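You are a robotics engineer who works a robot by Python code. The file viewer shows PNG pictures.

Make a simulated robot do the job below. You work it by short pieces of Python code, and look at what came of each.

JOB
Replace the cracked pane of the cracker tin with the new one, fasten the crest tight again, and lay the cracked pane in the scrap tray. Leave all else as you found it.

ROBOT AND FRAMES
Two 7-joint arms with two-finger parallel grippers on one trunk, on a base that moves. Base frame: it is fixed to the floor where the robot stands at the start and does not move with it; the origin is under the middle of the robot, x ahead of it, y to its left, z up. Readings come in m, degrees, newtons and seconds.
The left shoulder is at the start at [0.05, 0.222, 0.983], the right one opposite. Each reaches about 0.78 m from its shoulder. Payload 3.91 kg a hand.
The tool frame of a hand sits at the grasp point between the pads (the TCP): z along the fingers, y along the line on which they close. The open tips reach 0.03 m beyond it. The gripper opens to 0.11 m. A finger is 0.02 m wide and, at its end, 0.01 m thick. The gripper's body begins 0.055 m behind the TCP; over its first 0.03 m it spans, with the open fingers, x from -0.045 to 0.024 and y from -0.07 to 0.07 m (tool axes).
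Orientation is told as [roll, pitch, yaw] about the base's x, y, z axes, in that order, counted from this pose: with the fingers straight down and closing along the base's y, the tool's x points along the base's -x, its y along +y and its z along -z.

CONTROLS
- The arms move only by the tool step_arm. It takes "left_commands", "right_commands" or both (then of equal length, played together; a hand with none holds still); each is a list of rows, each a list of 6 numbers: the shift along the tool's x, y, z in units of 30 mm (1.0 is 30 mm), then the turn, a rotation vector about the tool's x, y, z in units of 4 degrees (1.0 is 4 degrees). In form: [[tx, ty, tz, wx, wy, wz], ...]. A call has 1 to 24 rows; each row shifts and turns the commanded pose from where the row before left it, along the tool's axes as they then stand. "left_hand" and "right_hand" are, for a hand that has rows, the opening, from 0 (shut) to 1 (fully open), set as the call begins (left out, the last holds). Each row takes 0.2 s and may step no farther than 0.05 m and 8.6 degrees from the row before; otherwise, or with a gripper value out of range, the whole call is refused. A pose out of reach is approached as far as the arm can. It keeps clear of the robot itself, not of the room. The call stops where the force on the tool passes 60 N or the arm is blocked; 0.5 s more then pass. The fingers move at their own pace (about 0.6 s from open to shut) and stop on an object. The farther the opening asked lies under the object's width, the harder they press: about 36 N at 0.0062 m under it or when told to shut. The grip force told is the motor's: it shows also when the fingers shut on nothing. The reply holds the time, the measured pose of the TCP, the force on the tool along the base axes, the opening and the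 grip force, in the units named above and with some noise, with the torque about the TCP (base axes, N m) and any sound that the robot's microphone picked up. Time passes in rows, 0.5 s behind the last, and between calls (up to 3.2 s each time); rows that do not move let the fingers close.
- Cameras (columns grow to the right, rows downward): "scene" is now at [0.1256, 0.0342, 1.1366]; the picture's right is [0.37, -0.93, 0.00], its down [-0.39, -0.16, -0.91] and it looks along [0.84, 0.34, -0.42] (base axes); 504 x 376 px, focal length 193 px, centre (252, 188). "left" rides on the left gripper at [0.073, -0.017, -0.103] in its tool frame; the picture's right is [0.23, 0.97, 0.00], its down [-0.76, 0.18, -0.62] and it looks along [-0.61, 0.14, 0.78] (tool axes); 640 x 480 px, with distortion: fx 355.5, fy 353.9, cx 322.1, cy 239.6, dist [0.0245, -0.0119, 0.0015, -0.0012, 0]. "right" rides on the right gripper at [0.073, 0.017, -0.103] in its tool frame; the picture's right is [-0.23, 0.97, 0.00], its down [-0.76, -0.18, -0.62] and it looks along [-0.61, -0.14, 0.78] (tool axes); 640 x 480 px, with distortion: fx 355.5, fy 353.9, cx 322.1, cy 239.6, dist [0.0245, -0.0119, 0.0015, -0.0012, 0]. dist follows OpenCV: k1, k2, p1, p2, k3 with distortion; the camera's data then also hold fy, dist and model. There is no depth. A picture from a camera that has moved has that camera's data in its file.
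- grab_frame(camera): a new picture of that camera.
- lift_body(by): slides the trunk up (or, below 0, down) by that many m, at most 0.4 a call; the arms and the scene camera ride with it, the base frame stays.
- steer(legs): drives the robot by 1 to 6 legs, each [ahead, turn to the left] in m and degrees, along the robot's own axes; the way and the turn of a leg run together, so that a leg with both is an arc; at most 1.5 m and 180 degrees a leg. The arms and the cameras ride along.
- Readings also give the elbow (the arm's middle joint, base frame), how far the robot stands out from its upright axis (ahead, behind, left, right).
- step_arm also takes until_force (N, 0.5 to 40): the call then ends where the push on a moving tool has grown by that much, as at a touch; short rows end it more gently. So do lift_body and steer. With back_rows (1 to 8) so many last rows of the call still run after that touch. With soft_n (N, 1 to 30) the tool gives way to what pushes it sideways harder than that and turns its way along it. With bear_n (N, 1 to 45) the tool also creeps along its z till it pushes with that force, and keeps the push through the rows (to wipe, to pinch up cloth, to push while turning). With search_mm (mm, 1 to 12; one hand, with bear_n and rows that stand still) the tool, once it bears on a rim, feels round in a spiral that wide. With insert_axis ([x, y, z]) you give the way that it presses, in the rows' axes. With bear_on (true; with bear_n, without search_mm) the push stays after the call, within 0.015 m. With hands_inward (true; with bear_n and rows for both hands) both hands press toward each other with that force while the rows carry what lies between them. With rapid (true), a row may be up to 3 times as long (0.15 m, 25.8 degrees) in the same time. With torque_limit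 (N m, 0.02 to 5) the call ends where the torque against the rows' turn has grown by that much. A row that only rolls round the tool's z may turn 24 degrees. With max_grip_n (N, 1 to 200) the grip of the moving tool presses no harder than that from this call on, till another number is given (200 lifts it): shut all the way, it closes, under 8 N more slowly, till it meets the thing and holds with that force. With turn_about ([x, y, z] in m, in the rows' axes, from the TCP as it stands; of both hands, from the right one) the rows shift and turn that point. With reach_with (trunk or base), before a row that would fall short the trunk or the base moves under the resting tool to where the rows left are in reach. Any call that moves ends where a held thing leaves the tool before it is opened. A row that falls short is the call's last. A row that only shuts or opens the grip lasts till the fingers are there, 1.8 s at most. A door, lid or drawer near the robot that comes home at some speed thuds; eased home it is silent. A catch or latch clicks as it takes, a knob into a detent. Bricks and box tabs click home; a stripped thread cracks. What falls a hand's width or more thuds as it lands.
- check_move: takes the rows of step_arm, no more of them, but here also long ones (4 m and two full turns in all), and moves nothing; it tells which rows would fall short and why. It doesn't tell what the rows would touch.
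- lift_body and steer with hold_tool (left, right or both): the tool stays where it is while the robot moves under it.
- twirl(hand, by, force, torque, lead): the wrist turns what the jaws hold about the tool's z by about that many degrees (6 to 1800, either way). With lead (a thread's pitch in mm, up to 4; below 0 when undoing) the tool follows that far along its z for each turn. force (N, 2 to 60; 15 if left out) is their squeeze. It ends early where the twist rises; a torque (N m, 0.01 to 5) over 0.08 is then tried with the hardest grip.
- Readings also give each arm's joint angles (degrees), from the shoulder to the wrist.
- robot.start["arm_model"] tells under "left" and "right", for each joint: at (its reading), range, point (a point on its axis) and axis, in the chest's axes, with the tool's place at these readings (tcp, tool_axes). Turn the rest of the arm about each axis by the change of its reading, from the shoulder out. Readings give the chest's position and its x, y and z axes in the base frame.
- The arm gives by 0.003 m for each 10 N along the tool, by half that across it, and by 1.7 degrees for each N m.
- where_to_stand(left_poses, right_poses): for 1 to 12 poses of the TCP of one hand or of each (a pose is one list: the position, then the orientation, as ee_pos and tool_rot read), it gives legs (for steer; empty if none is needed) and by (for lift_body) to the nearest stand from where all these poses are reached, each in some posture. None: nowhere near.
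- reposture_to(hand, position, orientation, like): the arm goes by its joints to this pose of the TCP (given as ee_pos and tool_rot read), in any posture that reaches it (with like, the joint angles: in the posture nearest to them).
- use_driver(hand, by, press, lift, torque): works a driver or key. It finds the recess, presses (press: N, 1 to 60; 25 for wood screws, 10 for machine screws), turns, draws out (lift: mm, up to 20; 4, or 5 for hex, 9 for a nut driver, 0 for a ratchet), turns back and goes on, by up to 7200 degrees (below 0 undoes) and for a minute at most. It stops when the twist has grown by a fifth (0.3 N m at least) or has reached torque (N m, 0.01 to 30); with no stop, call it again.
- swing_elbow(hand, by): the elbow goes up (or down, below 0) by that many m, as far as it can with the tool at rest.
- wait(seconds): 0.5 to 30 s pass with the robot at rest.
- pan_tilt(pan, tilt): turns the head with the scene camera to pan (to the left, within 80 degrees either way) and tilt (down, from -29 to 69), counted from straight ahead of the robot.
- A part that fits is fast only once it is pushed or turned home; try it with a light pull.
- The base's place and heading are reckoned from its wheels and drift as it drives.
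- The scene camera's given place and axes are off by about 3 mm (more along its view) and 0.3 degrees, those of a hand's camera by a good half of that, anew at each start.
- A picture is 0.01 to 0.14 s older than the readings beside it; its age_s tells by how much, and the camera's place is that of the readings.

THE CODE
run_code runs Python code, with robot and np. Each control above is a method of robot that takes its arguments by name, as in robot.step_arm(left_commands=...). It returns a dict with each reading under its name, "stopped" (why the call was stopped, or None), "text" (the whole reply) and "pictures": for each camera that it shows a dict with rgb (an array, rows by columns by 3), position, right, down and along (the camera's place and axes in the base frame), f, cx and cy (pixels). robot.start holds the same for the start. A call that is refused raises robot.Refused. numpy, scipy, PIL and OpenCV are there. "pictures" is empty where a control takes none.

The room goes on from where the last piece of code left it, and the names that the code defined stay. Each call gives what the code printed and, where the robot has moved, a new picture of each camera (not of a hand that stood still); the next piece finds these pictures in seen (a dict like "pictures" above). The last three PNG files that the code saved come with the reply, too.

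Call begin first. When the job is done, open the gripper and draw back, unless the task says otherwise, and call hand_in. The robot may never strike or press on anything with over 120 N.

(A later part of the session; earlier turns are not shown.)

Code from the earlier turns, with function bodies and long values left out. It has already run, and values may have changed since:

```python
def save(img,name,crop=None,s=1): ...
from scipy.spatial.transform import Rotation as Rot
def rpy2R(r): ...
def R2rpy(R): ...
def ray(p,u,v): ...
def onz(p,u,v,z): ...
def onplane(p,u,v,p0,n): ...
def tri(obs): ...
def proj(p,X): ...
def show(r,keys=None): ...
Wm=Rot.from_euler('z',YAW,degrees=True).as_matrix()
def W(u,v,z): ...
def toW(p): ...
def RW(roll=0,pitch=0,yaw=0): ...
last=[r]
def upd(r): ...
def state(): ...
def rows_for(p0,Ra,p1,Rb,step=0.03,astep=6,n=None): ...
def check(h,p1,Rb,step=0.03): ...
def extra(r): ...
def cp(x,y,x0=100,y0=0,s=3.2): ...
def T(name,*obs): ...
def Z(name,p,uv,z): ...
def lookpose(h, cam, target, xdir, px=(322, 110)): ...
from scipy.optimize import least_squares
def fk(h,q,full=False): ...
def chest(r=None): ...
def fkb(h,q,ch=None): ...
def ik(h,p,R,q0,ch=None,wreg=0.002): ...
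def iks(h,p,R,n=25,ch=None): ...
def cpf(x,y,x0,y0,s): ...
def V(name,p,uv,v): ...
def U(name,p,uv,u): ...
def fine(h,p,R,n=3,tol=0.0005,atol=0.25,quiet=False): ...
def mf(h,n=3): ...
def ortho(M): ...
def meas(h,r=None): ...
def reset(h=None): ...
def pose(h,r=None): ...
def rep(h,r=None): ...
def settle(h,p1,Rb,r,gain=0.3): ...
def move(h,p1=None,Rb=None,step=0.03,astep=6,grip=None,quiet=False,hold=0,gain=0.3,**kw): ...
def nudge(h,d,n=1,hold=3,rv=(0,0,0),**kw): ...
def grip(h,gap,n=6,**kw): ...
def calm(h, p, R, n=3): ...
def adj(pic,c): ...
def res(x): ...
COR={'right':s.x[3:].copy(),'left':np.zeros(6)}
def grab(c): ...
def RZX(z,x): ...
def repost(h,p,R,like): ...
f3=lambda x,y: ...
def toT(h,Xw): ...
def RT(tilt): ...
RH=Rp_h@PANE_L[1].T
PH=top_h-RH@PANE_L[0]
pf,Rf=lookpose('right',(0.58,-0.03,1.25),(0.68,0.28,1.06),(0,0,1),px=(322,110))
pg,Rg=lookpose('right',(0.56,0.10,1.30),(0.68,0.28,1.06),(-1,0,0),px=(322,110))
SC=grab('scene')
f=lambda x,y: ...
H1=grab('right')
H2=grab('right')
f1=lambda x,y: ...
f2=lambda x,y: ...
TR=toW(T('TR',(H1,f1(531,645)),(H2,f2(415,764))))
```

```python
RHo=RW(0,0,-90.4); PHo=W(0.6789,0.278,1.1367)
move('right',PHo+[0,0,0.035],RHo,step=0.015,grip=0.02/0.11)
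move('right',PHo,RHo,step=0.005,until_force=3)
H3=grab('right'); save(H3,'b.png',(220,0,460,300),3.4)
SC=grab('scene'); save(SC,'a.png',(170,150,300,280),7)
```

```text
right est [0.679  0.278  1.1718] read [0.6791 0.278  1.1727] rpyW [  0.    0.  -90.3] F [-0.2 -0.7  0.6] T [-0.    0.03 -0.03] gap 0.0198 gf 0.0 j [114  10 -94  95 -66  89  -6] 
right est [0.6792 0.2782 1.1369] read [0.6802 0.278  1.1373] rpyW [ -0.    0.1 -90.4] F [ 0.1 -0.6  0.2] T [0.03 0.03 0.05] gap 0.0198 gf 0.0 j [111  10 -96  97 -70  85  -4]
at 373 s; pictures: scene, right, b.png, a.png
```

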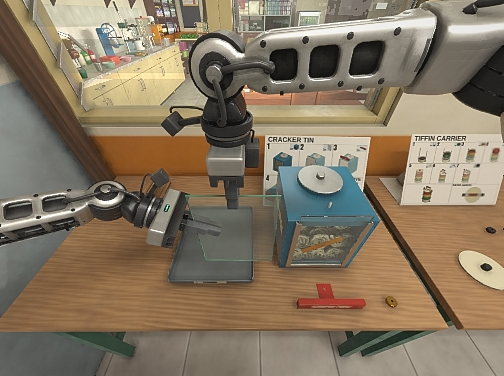

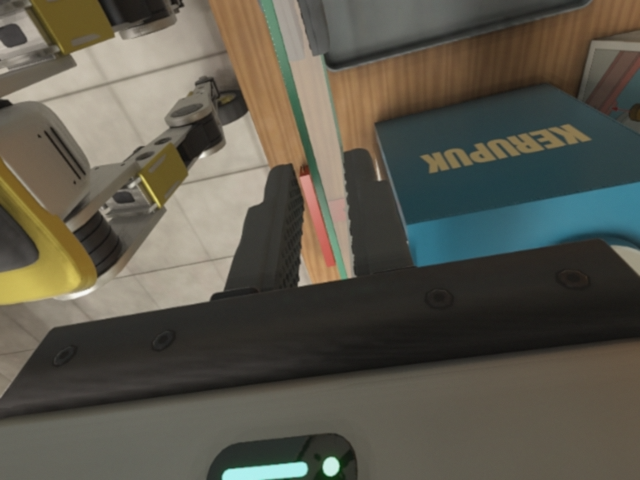

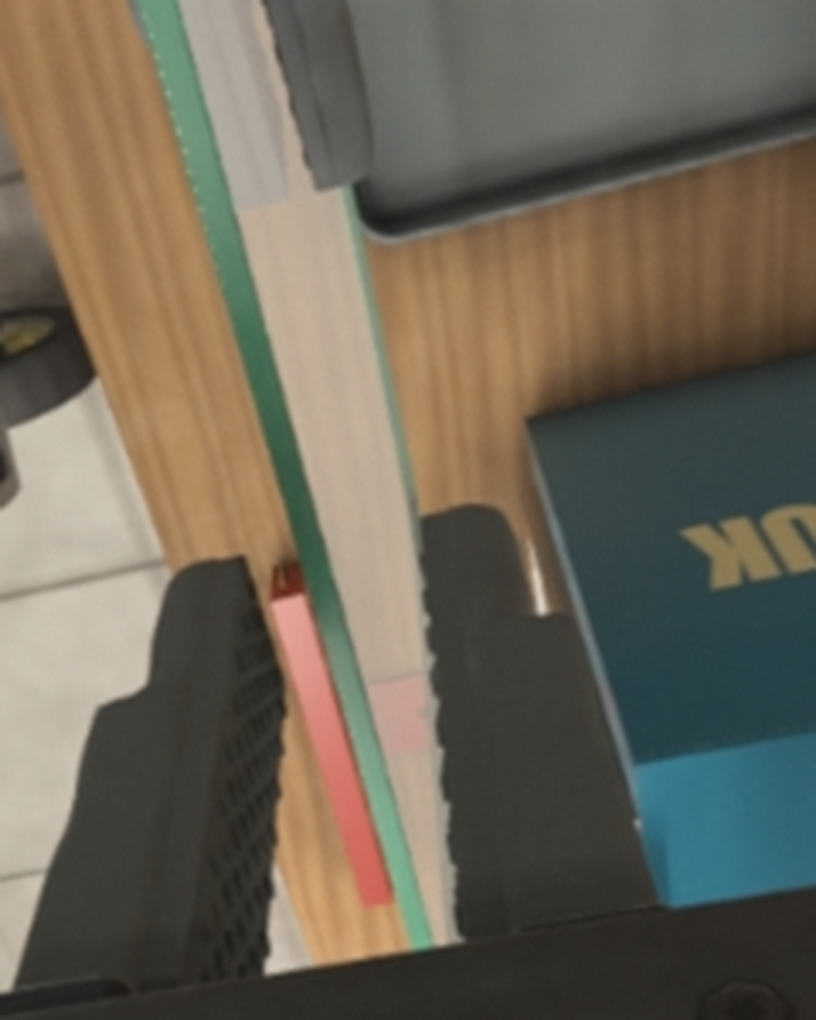

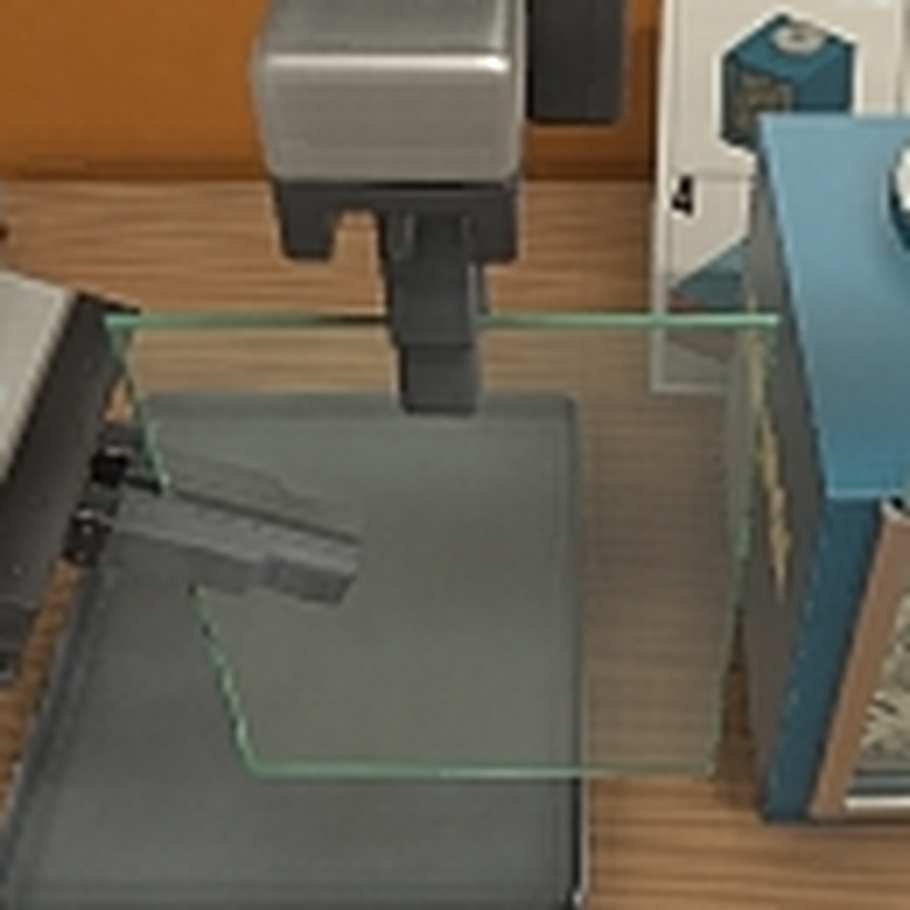

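```python
f=lambda x,y:cp(x,y,170,150,7)
U('tip outer',SC,f(439,413),0.661); U('pane top',SC,f(439,320),0.679)
f2=lambda x,y:cp(x,y,220,0,3.4)
for xy in [(160,0),(292,500),(422,947)]: print(toT('right',Z('top edge',H3,f2(*xy),1.1237)))
for xy in [(349,190),(413,500)]: print(toT('right',Z('bottom edge',H3,f2(*xy),0.8837)))
for xy in [(245,555),(421,518)]: print(toT('right',Z('tips',H3,f2(*xy),1.1069)))
```

```text
tip outer [0.661  0.2795 1.1134]
pane top [0.679  0.2798 1.1286]
top edge [0.6794 0.3441 1.1237]
[ 0.0658 -0.0003  0.0133]
top edge [0.6783 0.3001 1.1237]
[ 0.0219 -0.001   0.0133]
top edge [0.6785 0.2331 1.1237]
[-0.0452 -0.0004  0.0132]
bottom edge [0.6798 0.2812 0.8837]
[0.0028 0.0006 0.2532]
bottom edge [0.6785 0.1912 0.8837]
[-0.0873 -0.      0.2532]
tips [0.6683 0.2876 1.1069]
[ 0.0093 -0.0109  0.03  ]
tips [0.6902 0.2873 1.1069]
[0.0091 0.0109 0.03  ]
at 373 s; pictures: none, as the robot has not moved
```

```python
nudge('right',(-0.0004,0,-0.0025),hold=1)
grip('right',0.008,n=4)
grip('right',0,n=8,max_grip_n=36); rep('left')
H4=grab('right'); save(H4,'b.png',(220,0,460,300),3.4)
```

```text
right est [0.6788 0.2782 1.1344] read [0.678  0.2785 1.1353] rpyW [ -0.    0.1 -90.4] F [-0.5  0.   0.7] T [ 0.03 -0.01 -0.01] gap 0.0198 gf 0.0 j [110  10 -96  97 -70  85  -4] 
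right est [0.6788 0.2782 1.1344] read [0.6784 0.2784 1.135 ] rpyW [ -0.    0.1 -90.4] F [-0.  -0.   0.1] T [0.03 0.01 0.02] gap 0.0077 gf 0.0 j [110  10 -96  97 -70  85  -4] 
right est [0.6788 0.2782 1.1344] read [0.6785 0.2784 1.135 ] rpyW [ -0.    0.1 -90.4] F [-0.2 -0.1  0.1] T [-0.   -0.01  0.07] gap 0.0025 gf 35.7 j [110  10 -96  97 -70  85  -4] 
left est [0.6794 0.3404 1.0301] read [0.6794 0.3395 1.0289] rpyW [-0.1 65.  89.9] F [ 0.1  0.2 -3.3] T [ 0.18  0.08 -0.04] gap 0.0027 gf 36.1 j [ 68  64 -90 115 -41  36 -79]
at 377 s; pictures: scene, right, b.png
```

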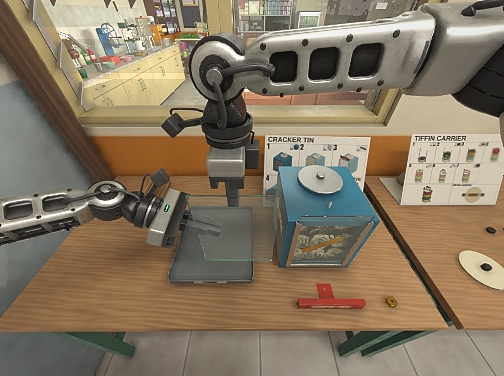

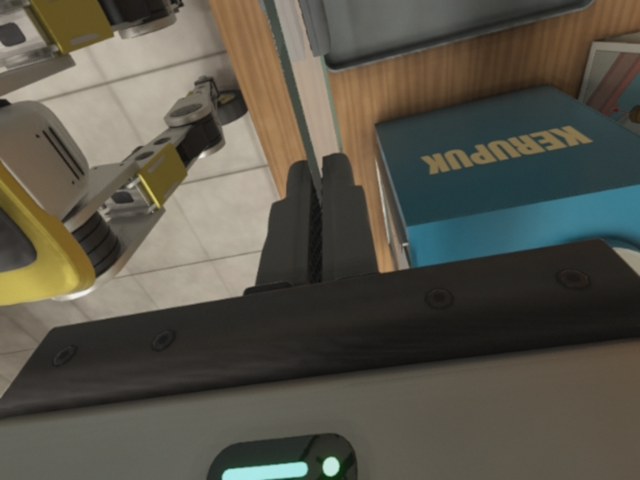

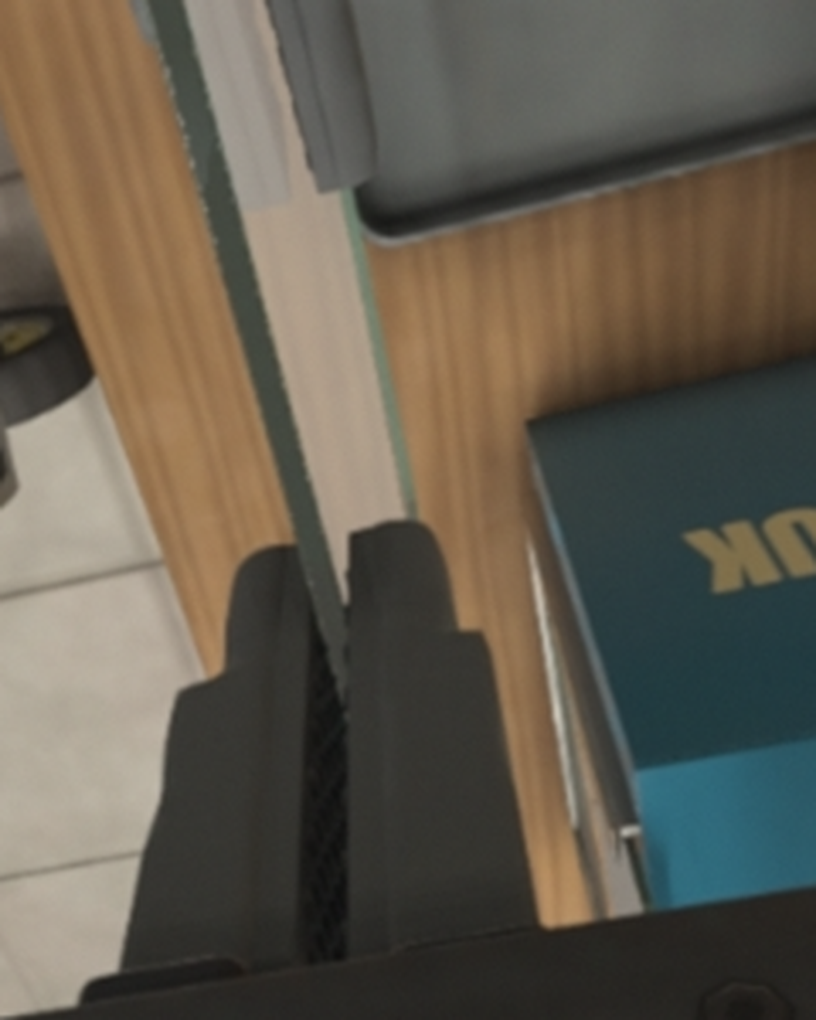

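```python
grip('left',0.012,n=5); rep('right')
grip('left',0.05,n=4); rep('right')
p,R=pose('left')
move('left',p-R[:,2]*0.12,R,step=0.012,until_force=4)
H5=grab('right'); save(H5,'b.png',(220,0,460,300),3.4)
L1=grab('left'); save(L1,'a.png',(220,0,500,300),3.4)
```

```text
left est [0.6794 0.3404 1.0301] read [0.6799 0.3406 1.0302] rpyW [-0.1 65.  89.9] F [ 0.1  0.  -0.5] T [ 0.03 -0.03  0.03] gap 0.0118 gf 0.0 j [ 68  64 -90 115 -41  36 -79] 
right est [0.6788 0.2782 1.1344] read [0.6804 0.2781 1.1342] rpyW [ -0.    0.1 -90.4] F [0.  0.1 0. ] T [0.   0.   0.01] gap 0.0025 gf 35.9 j [110  10 -96  97 -70  85  -4] 
left est [0.6794 0.3404 1.0301] read [0.68   0.3406 1.0301] rpyW [-0.1 65.  89.9] F [-0.2 -0.2  0.2] T [-0.01 -0.03  0.  ] gap 0.0496 gf 0.1 j [ 68  64 -90 115 -41  36 -79] 
right est [0.6788 0.2782 1.1344] read [0.6805 0.2781 1.1342] rpyW [ -0.    0.1 -90.4] F [0.1 0.2 0.1] T [0.   0.   0.01] gap 0.0025 gf 36.1 j [110  10 -96  97 -70  85  -4] 
left est [0.6796 0.4493 1.0811] read [0.68   0.4492 1.0808] rpyW [-0.1 65.1 89.9] F [-0.1 -0.2 -0.6] T [-0.04 -0.    0.  ] gap 0.0496 gf 0.1 j [ 69  79 -82 111 -31  56 -86]
at 384 s; pictures: scene, left, b.png, a.png
```

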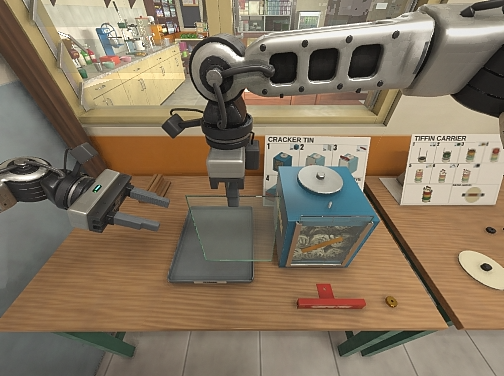

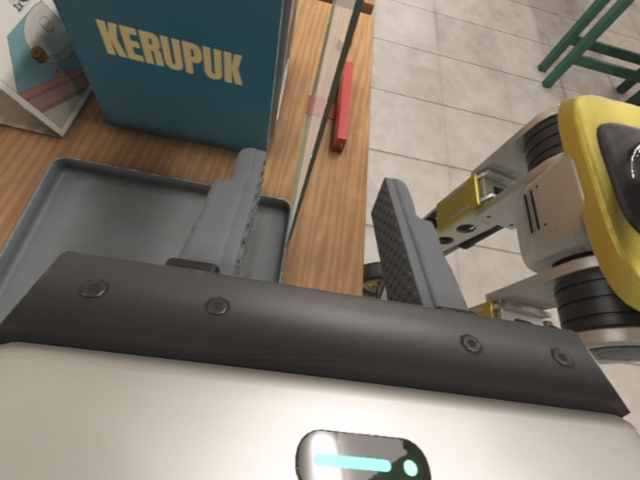

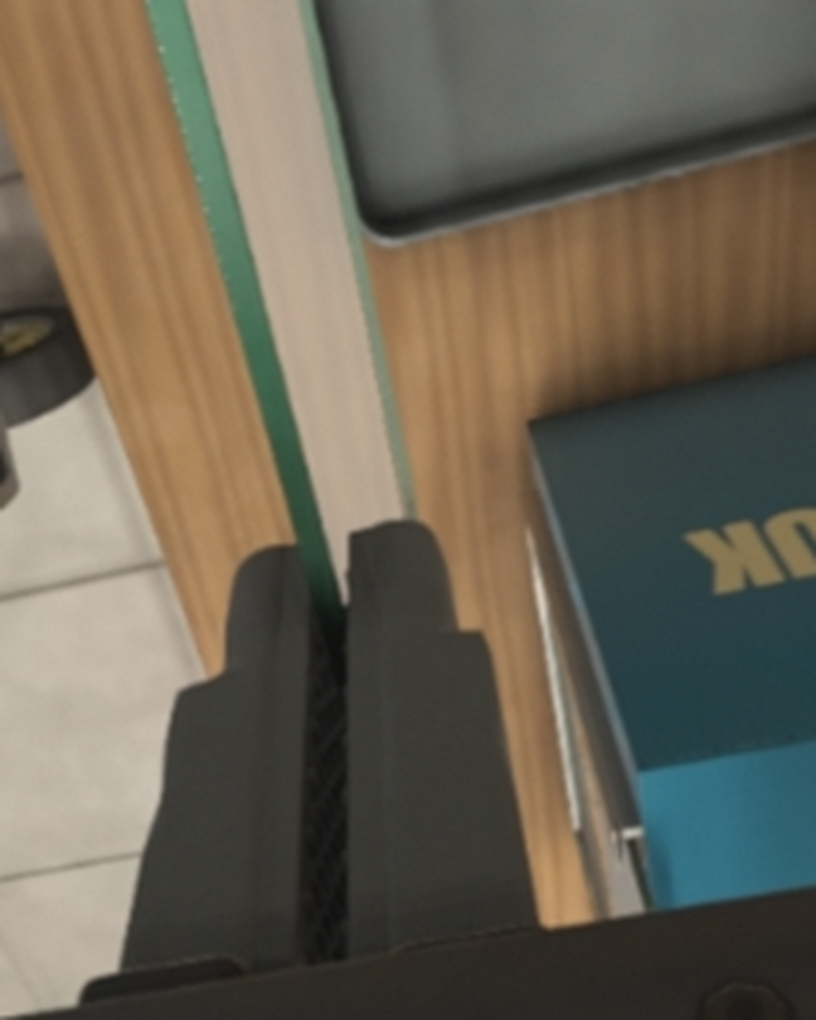

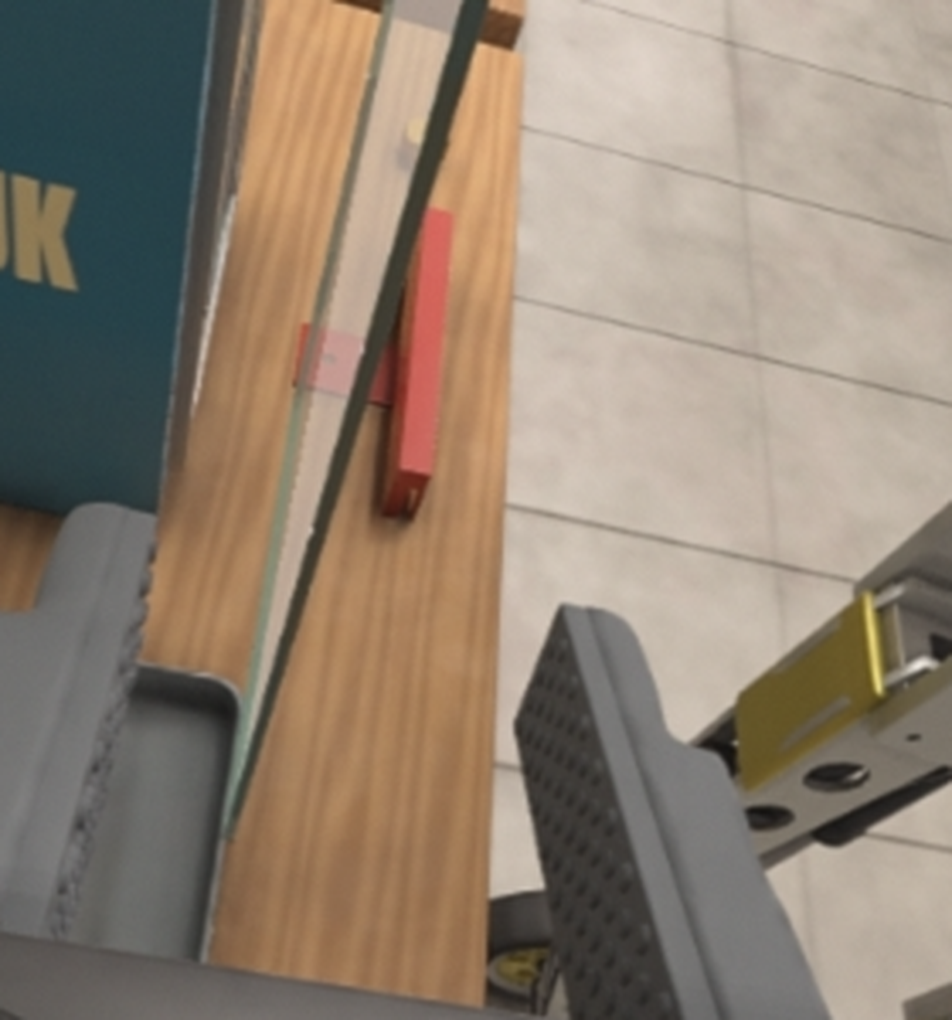

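```python
print(mf('right',5), last[0]['right_wrist_force'])
move('right',W(0.64,0.26,1.135),RHo,step=0.012)
move('right',W(0.64,-0.17,1.135),RHo,step=0.015)
c1,Rc1=chest()
for ang in (-20,-25):
    chT=(c1,Rot.from_euler('z',ang,degrees=True).as_matrix()@Rc1)
    for t in (0,12):
        q=[101,0,-105,67,109,-74,-5]
        for z in (1.02,1.15,1.28):
            q,e,ea=ik('left',W(0.722,0.039+0.03*np.sin(np.radians(t)),z),RT(t),q,ch=chT); print(ang,t,z,q.round(0),round(e,4))
    q=[100,30,-95,90,-75,90,-40]
    for z in (1.03,1.27):
        q,e,ea=ik('right',W(0.722,0.039,z),RHo,q,ch=chT); print('right',z,q.round(0),round(e,4))
```

```text
[0.0333 0.1565 0.15  ] [0.3, 0.7, -0.7]
right est [0.6397 0.2601 1.1349] read [0.6386 0.2597 1.1347] rpyW [  0.    0.1 -90.4] F [ 0.4 -0.2 -0.5] T [ 0.01 -0.    0.  ] gap 0.0025 gf 35.8 j [113  14 -96 108 -68  83   2] 
right est [ 0.6398 -0.1696  1.1349] read [ 0.639  -0.169   1.1342] rpyW [ -0.    0.  -90.4] F [-0.2  0.5 -0.7] T [ 0.02 -0.04 -0.05] gap 0.0025 gf 35.7 j [113  89 -96 114 -82 105 -63] 
-20 0 1.02 [ 100.    0. -110.   74.  106.  -74.    0.] 0.0
-20 0 1.15 [ 112.    1. -102.   71.  114.  -87.   -3.] 0.0
-20 0 1.28 [ 122.   -4.  -95.   53.  120. -103.  -11.] 0.0
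-20 12 1.02 [  99.   10. -109.   86.  100.  -62.    4.] 0.0
-20 12 1.15 [111.  11. -99.  83. 111. -75.   1.] 0.0
-20 12 1.28 [121.   7. -92.  68. 119. -91.  -5.] 0.0
right 1.03 [  95.   21. -100.   90.  -86.   82.  -41.] 0.0
right 1.27 [116.  15. -86.  73. -68. 107. -48.] 0.0
-25 0 1.02 [ 101.    7. -111.   81.  105.  -73.    4.] 0.0
-25 0 1.15 [ 113.    8. -103.   77.  114.  -86.    1.] 0.0
-25 0 1.28 [ 123.    3.  -97.   61.  121. -102.   -6.] 0.0
-25 12 1.02 [ 101.   16. -110.   92.   98.  -61.    8.] 0.0
-25 12 1.15 [ 112.   18. -101.   89.  110.  -75.    4.] 0.0
-25 12 1.28 [122.  14. -93.  74. 120. -90.  -2.] 0.0
right 1.03 [ 94.  13. -99.  84. -85.  82. -45.] 0.0
right 1.27 [116.   8. -86.  66. -69. 107. -52.] 0.0
at 394 s; pictures: scene, right
```

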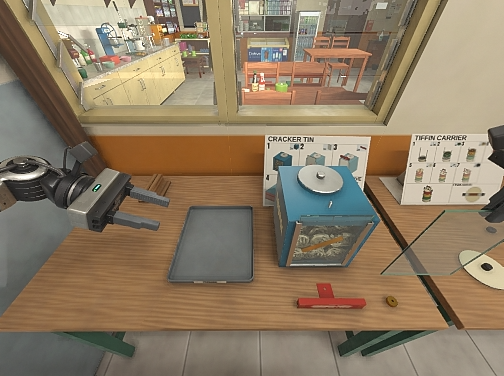

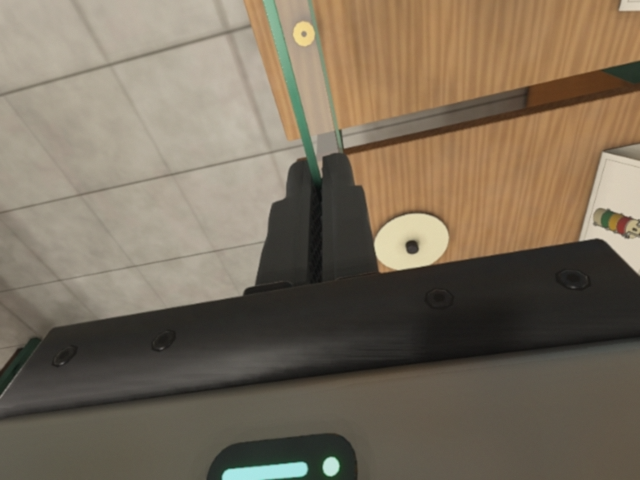

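```python
move('left',W(0.68,0.52,1.16),pose('left')[1],step=0.02)
r=upd(robot.steer(legs=[[0,-20]])); show(r,['robot','stands','chest pos','trunk']); reset(); rep('left'); rep('right')
robot.pan_tilt(pan=5,tilt=42)
state()
repost('left',W(0.72,0.30,1.25),RT(0),[110,30,-100,100,110,-95,-20])
```

```text
left est [0.6803 0.5198 1.16  ] read [0.6807 0.519  1.1594] rpyW [-0.1 65.  89.8] F [ 0.3 -0.4  0.3] T [0.05 0.01 0.  ] gap 0.0496 gf 0.0 j [ 75  86 -74 104 -27  74 -81] 
stopped: None
  trunk travel left (down, up) [-0.482, 0.001]
  robot x, y, heading [0.2491, 0.3027, -8.3]
  stands out [0.427, 0.293, 0.574, 0.579]
  chest position [0.2517, 0.3025, 1.2389]
left est [0.7523 0.3738 1.1595] read [0.752  0.3741 1.1593] rpyW [ 0.1 65.  69.8] F [1.4 0.1 0. ] T [-0.03  0.02  0.  ] gap 0.0496 gf 0.0 j [ 75  86 -74 104 -27  74 -81] 
right est [ 0.4777 -0.2568  1.1348] read [ 0.4779 -0.2577  1.135 ] rpyW [  -0.1    0.2 -110.5] F [-0.5  0.1  0.3] T [ 0.02 -0.    0.01] gap 0.0025 gf 35.8 j [113  89 -96 114 -82 105 -63] 
ik [ 125.   49.  -93.  108.  120. -104.   -7.] 0.0 0.0
left est [0.72   0.3001 1.2505] read [0.7196 0.2999 1.2512] rpyW [  0.  -0. -90.] F [0.7 0.3 0. ] T [-0.05  0.01  0.  ] gap 0.0496 gf 0.1 j [ 121   49  -88  108  118 -106   -6]
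at 403 s; pictures: scene, right, left
```

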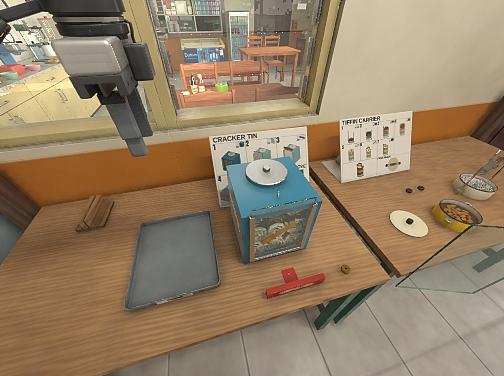

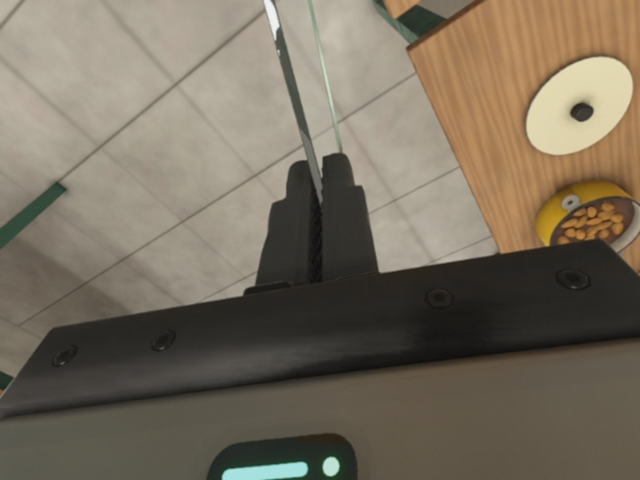

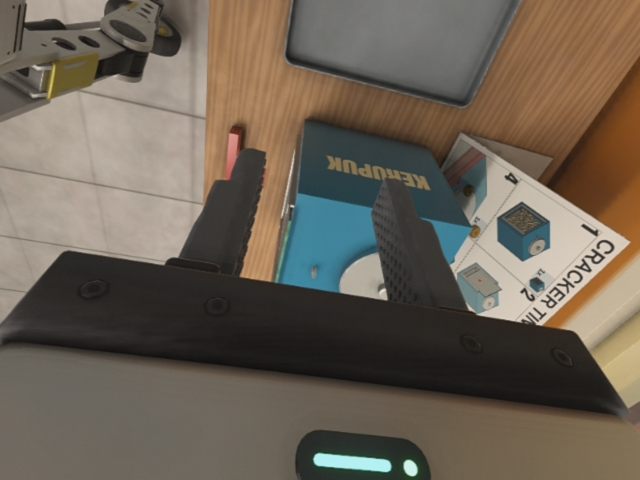

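```python
LV=[]
for p_,R_ in [(W(0.77,0.04,1.10),RW(0,0,-30)),(W(0.765,0.04,1.10),RW(0,0,-180+1)),(W(0.722,0.09,1.10),RT(0))]:
    c=check('left',p_,R_)
    move('left',p_,R_,grip=1.0)
    LV.append(grab('left'))
for a,nm in zip(LV,'abc'): save(a,nm+'.png',(100,0,540,300),3)
```

```text
every row is in reach
left est [0.7702 0.0401 1.1   ] read [0.7702 0.0402 1.099 ] rpyW [  0.    0.1 -30. ] F [0.  0.1 0.8] T [-0.01 -0.01 -0.02] gap 0.1099 gf 0.0 j [ 104    0 -103   61  109  -86   49] 
every row is in reach
left est [0.7649 0.0401 1.0997] read [0.7638 0.0403 1.0982] rpyW [  -0.1    0.  -179.1] F [-0.2  0.4  0.4] T [ 0.02  0.01 -0.04] gap 0.1099 gf 0.1 j [ 99   1 -95  63 100 -90 -97] 
every row is in reach
left est [0.7218 0.0899 1.0998] read [0.7218 0.0897 1.0994] rpyW [  0.1  -0.  -89.9] F [-0.6  0.  -0.4] T [-0.01  0.01  0.01] gap 0.1099 gf 0.0 j [ 105   12 -100   87  104  -84    3]
at 415 s; pictures: scene, left, a.png, b.png, c.png
```

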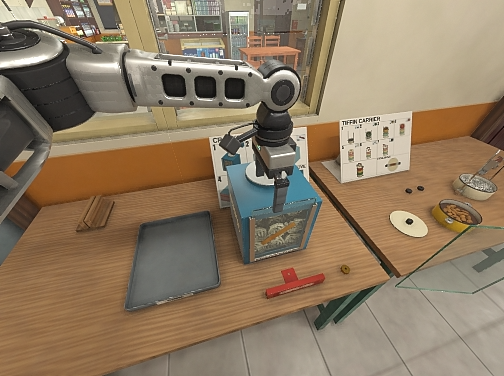

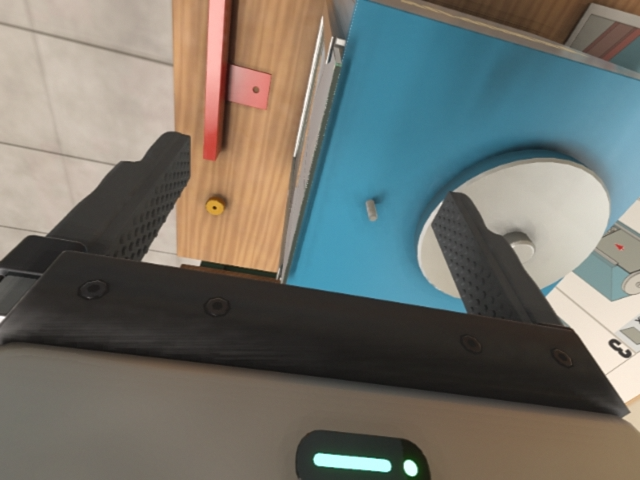

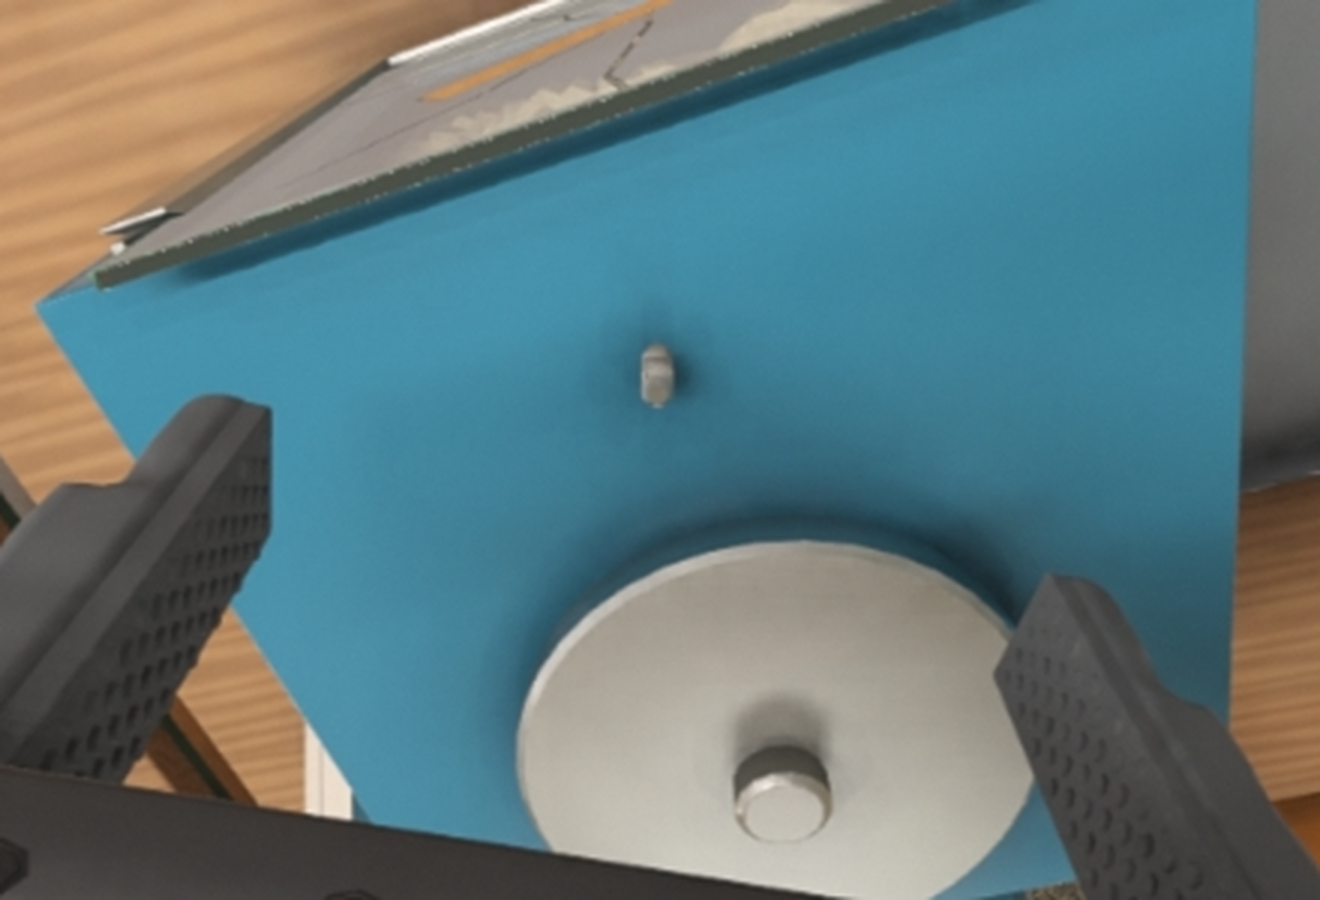

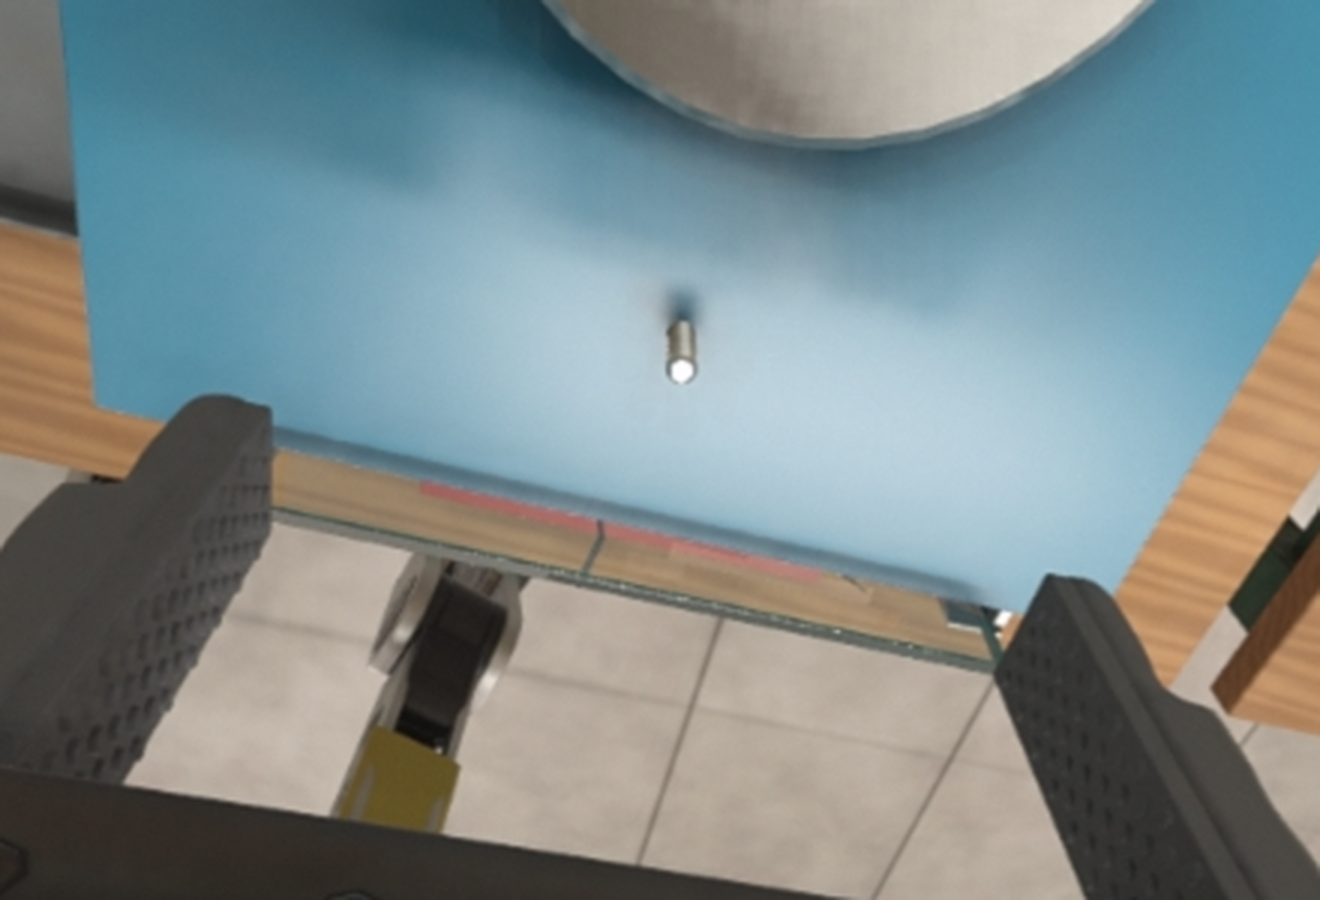

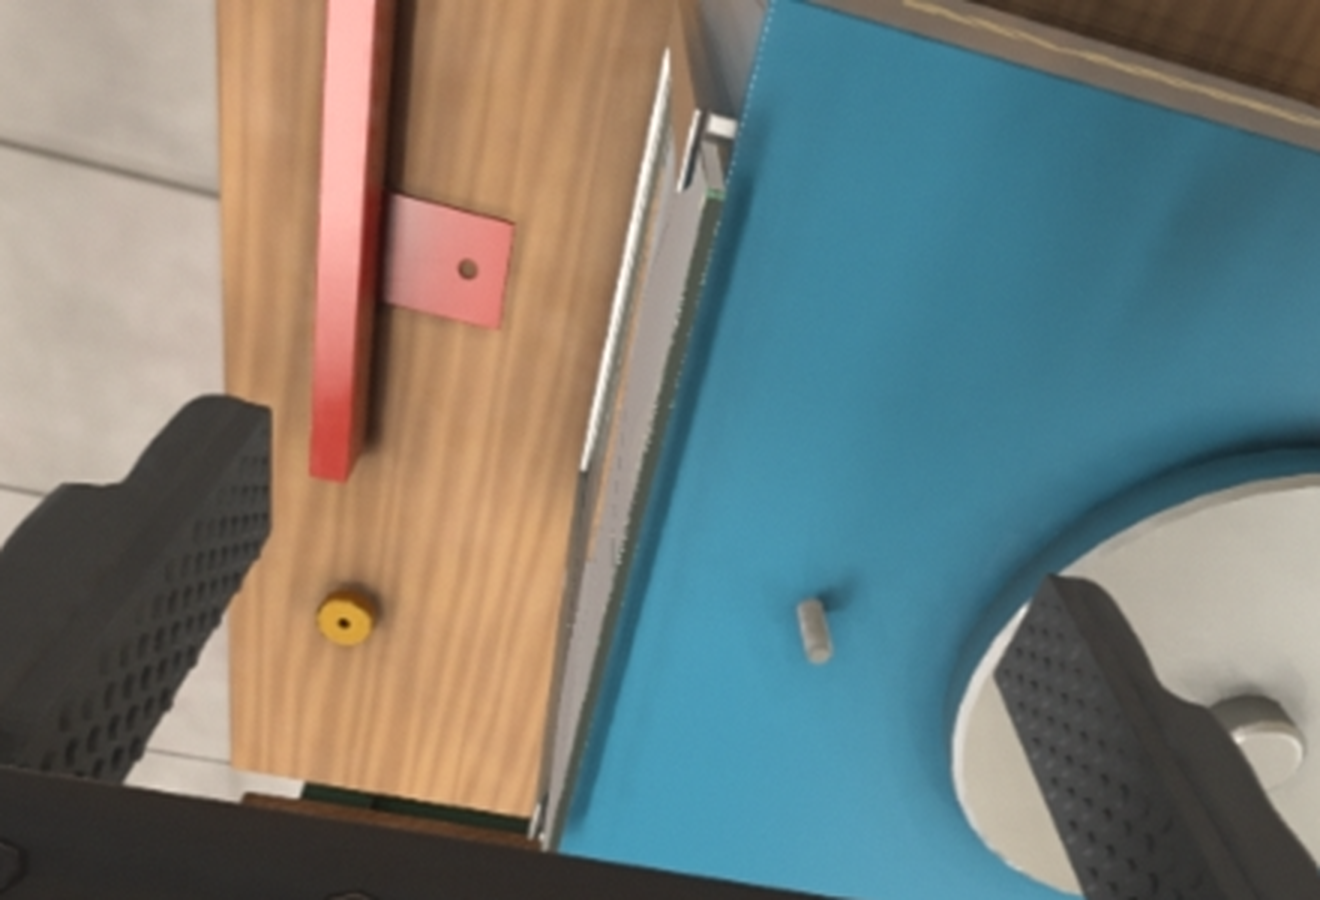

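```python
f=lambda x,y:cp(x,y,100,0,3)
obs=[(LV[0],f(657,393)),(LV[1],f(681,371)),(LV[2],f(819,654))]
s=least_squares(res,[0.77,0.04,1.011,0,0,0,0,0,0],x_scale=0.001); print(s.x, np.round(s.fun,1))
CL=s.x[3:].copy(); a0,a1,a2=[adj(a,CL) for a in LV]
for xy in [(99,281),(500,147),(905,6)]: Z('v0',a0,f(*xy),1.014)
for xy in [(275,515),(585,578),(990,667)]: Z('v1',a1,f(*xy),1.014)
for xy in [(715,192),(640,500),(552,848)]: Z('v2',a2,f(*xy),1.014)
for xy in [(698,111),(681,190),(708,130),(735,136)]: Z('rail',a2,f(*xy),0.9905)
Z('corner R',a0,f(38,306),0.9925);Z('corner L',a1,f(96,405),0.9925)
Z('hole',a2,f(468,269),0.7445);Z('nut',a2,f(344,623),0.758)
```

```text
[ 0.7695  0.0394  1.011   0.0006 -0.0004 -0.0005  0.0001  0.0002  0.0003] [-0.2  0.2 -0.1  0.1  0.1 -0.   0.1 -0.2  0.2 -0.   0.3 -0.2 -0.3  0.
  0.1  0.1]
v0 [ 0.7227 -0.0451  1.014 ]
v0 [0.7232 0.0277 1.014 ]
v0 [0.7232 0.092  1.014 ]
v1 [0.7233 0.1098 1.014 ]
v1 [0.7241 0.0481 1.014 ]
v1 [ 0.7235 -0.0416  1.014 ]
v2 [0.7229 0.1252 1.014 ]
v2 [0.7228 0.0686 1.014 ]
v2 [ 0.7221 -0.0305  1.014 ]
rail [0.7189 0.1323 0.9905]
rail [0.719  0.1194 0.9905]
rail [0.7213 0.1299 0.9905]
rail [0.7262 0.1301 0.9905]
corner R [ 0.7262 -0.0711  0.9925]
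corner L [0.7269 0.1513 0.9925]
hole [0.6574 0.0197 0.7445]
nut [ 0.6187 -0.1587  0.758 ]
at 415 s; pictures: none, as the robot has not moved
```

```python
COR['left']=CL
RO=RW(0,0,-90.3); PO=W(0.7228,0.039,1.0265)
move('left',PO+[0,0,0.035],RO,step=0.015,grip=0.02/0.11)
move('left',PO,RO,step=0.005,until_force=3)
c=check('left',PO+[0,0,0.26],RO,step=0.012)
O1=grab('left'); save(O1,'a.png',(220,0,460,300),3.4)
SC=grab('scene'); save(SC,'b.png',(230,150,340,270),8)
```

```text
left est [0.723  0.0392 1.0614] read [0.7227 0.0386 1.0603] rpyW [ -0.    0.  -90.3] F [ 0.1 -0.2 -1.1] T [-0.02  0.05 -0.02] gap 0.0204 gf 0.0 j [ 100    2 -102   74  103  -82    0] 
left est [0.7228 0.039  1.0266] read [0.7232 0.0384 1.0261] rpyW [ -0.1   0.  -90.3] F [0.1 0.5 0.2] T [ 0.02 -0.02 -0.02] gap 0.0204 gf 0.0 j [  96    1 -104   74  100  -79    0] 
every row is in reach
at 419 s; pictures: scene, left, a.png, b.png
```

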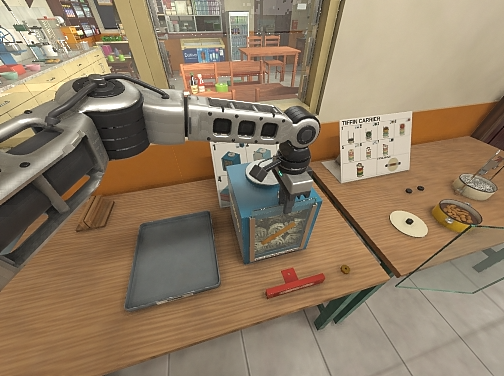

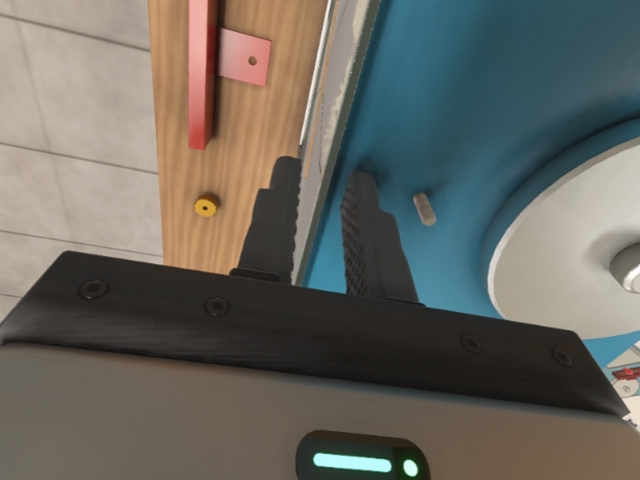

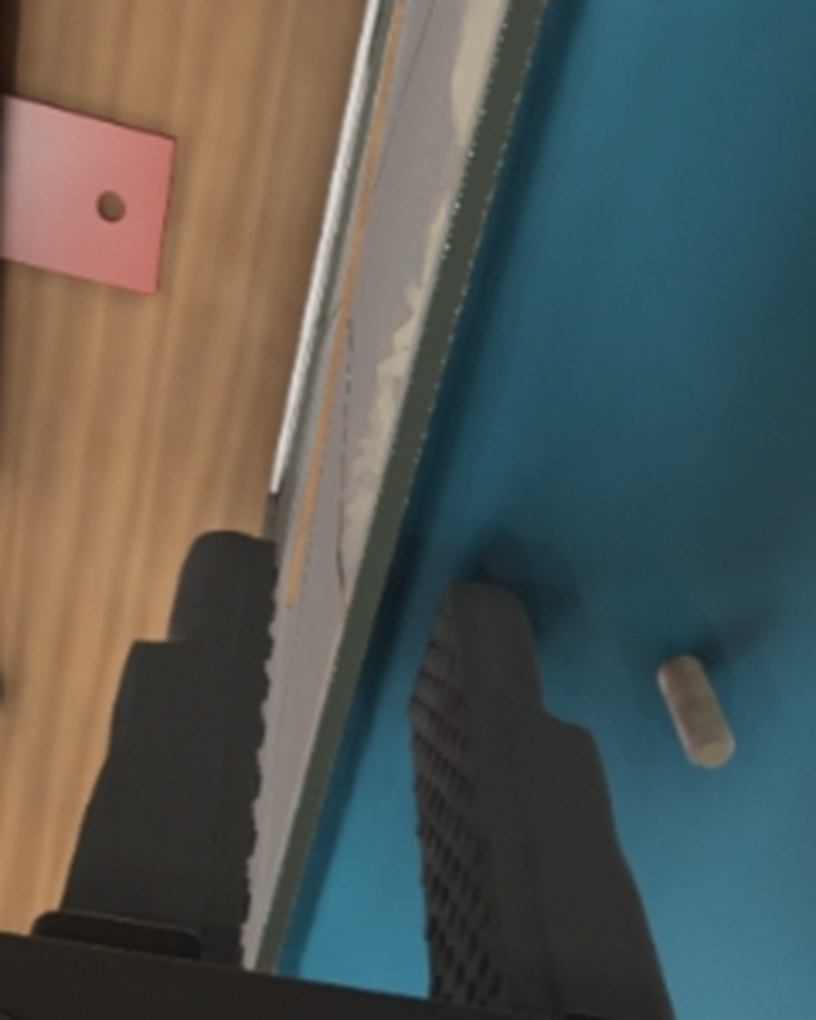

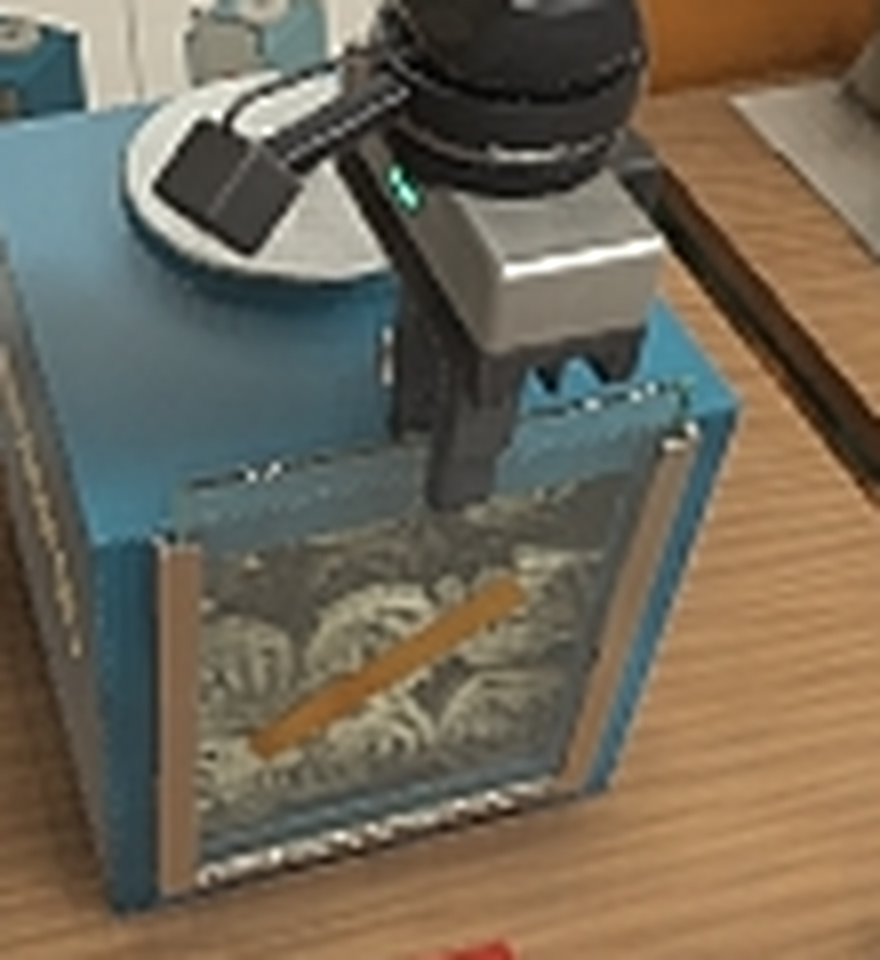

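```python
f2=lambda x,y:cp(x,y,220,0,3.4)
for xy in [(526,0),(398,480),(265,970)]: print(toT('left',Z('top edge',O1,f2(*xy),1.014)))
for xy in [(276,541),(450,581)]: print(toT('left',Z('tips',O1,f2(*xy),0.9966)))
grip('left',0.008,n=4)
grip('left',0,n=8,max_grip_n=30)
for dz in (0.002,0.004,0.014):
    F=nudge('left',(0,0,dz),n=3,until_force=8)
    if last[0]['stopped']: break
```

```text
top edge [0.722  0.1065 1.014 ]
[ 0.0675 -0.0011  0.0126]
top edge [0.722  0.0655 1.014 ]
[ 0.0265 -0.0009  0.0126]
top edge [ 0.7218 -0.0067  1.014 ]
[-0.0457 -0.0008  0.0126]
tips [0.712  0.0478 0.9966]
[ 0.0088 -0.0108  0.03  ]
tips [0.7337 0.0474 0.9966]
[0.0085 0.0109 0.03  ]
left est [0.7228 0.039  1.0266] read [0.7232 0.0381 1.026 ] rpyW [ -0.1   0.  -90.3] F [ 0.4  0.1 -0.2] T [-0.02 -0.01 -0.02] gap 0.0084 gf 0.1 j [  96    1 -104   73  100  -79    0] 
left est [0.7228 0.039  1.0266] read [0.7234 0.038  1.026 ] rpyW [ -0.1   0.  -90.3] F [-0.2  0.4  0.4] T [ 0.02 -0.05  0.04] gap 0.0026 gf 35.6 j [  96    1 -104   73  100  -79    0] 
left est [0.7228 0.039  1.0286] read [0.723  0.0396 1.0266] rpyW [ -0.1   0.  -90.3] F [ 0.1  0.4 -3. ] T [-0.   -0.02  0.01] gap 0.0026 gf 36.3 j [  96    1 -104   74  100  -79    0] 
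left est [0.7228 0.039  1.0326] read [0.7234 0.0378 1.0305] rpyW [ -0.1   0.  -90.3] F [-0.1 -0.3 -3.5] T [-0.02  0.05  0.01] gap 0.0026 gf 36.0 j [  96    1 -103   73  100  -79    0] 
left est [0.7228 0.039  1.0466] read [0.7236 0.0379 1.0452] rpyW [ -0.1   0.  -90.3] F [-0.4 -0.4 -2.9] T [0.   0.05 0.  ] gap 0.0026 gf 36.3 j [  98    2 -102   73  101  -81    0]
at 426 s; pictures: scene, left
```

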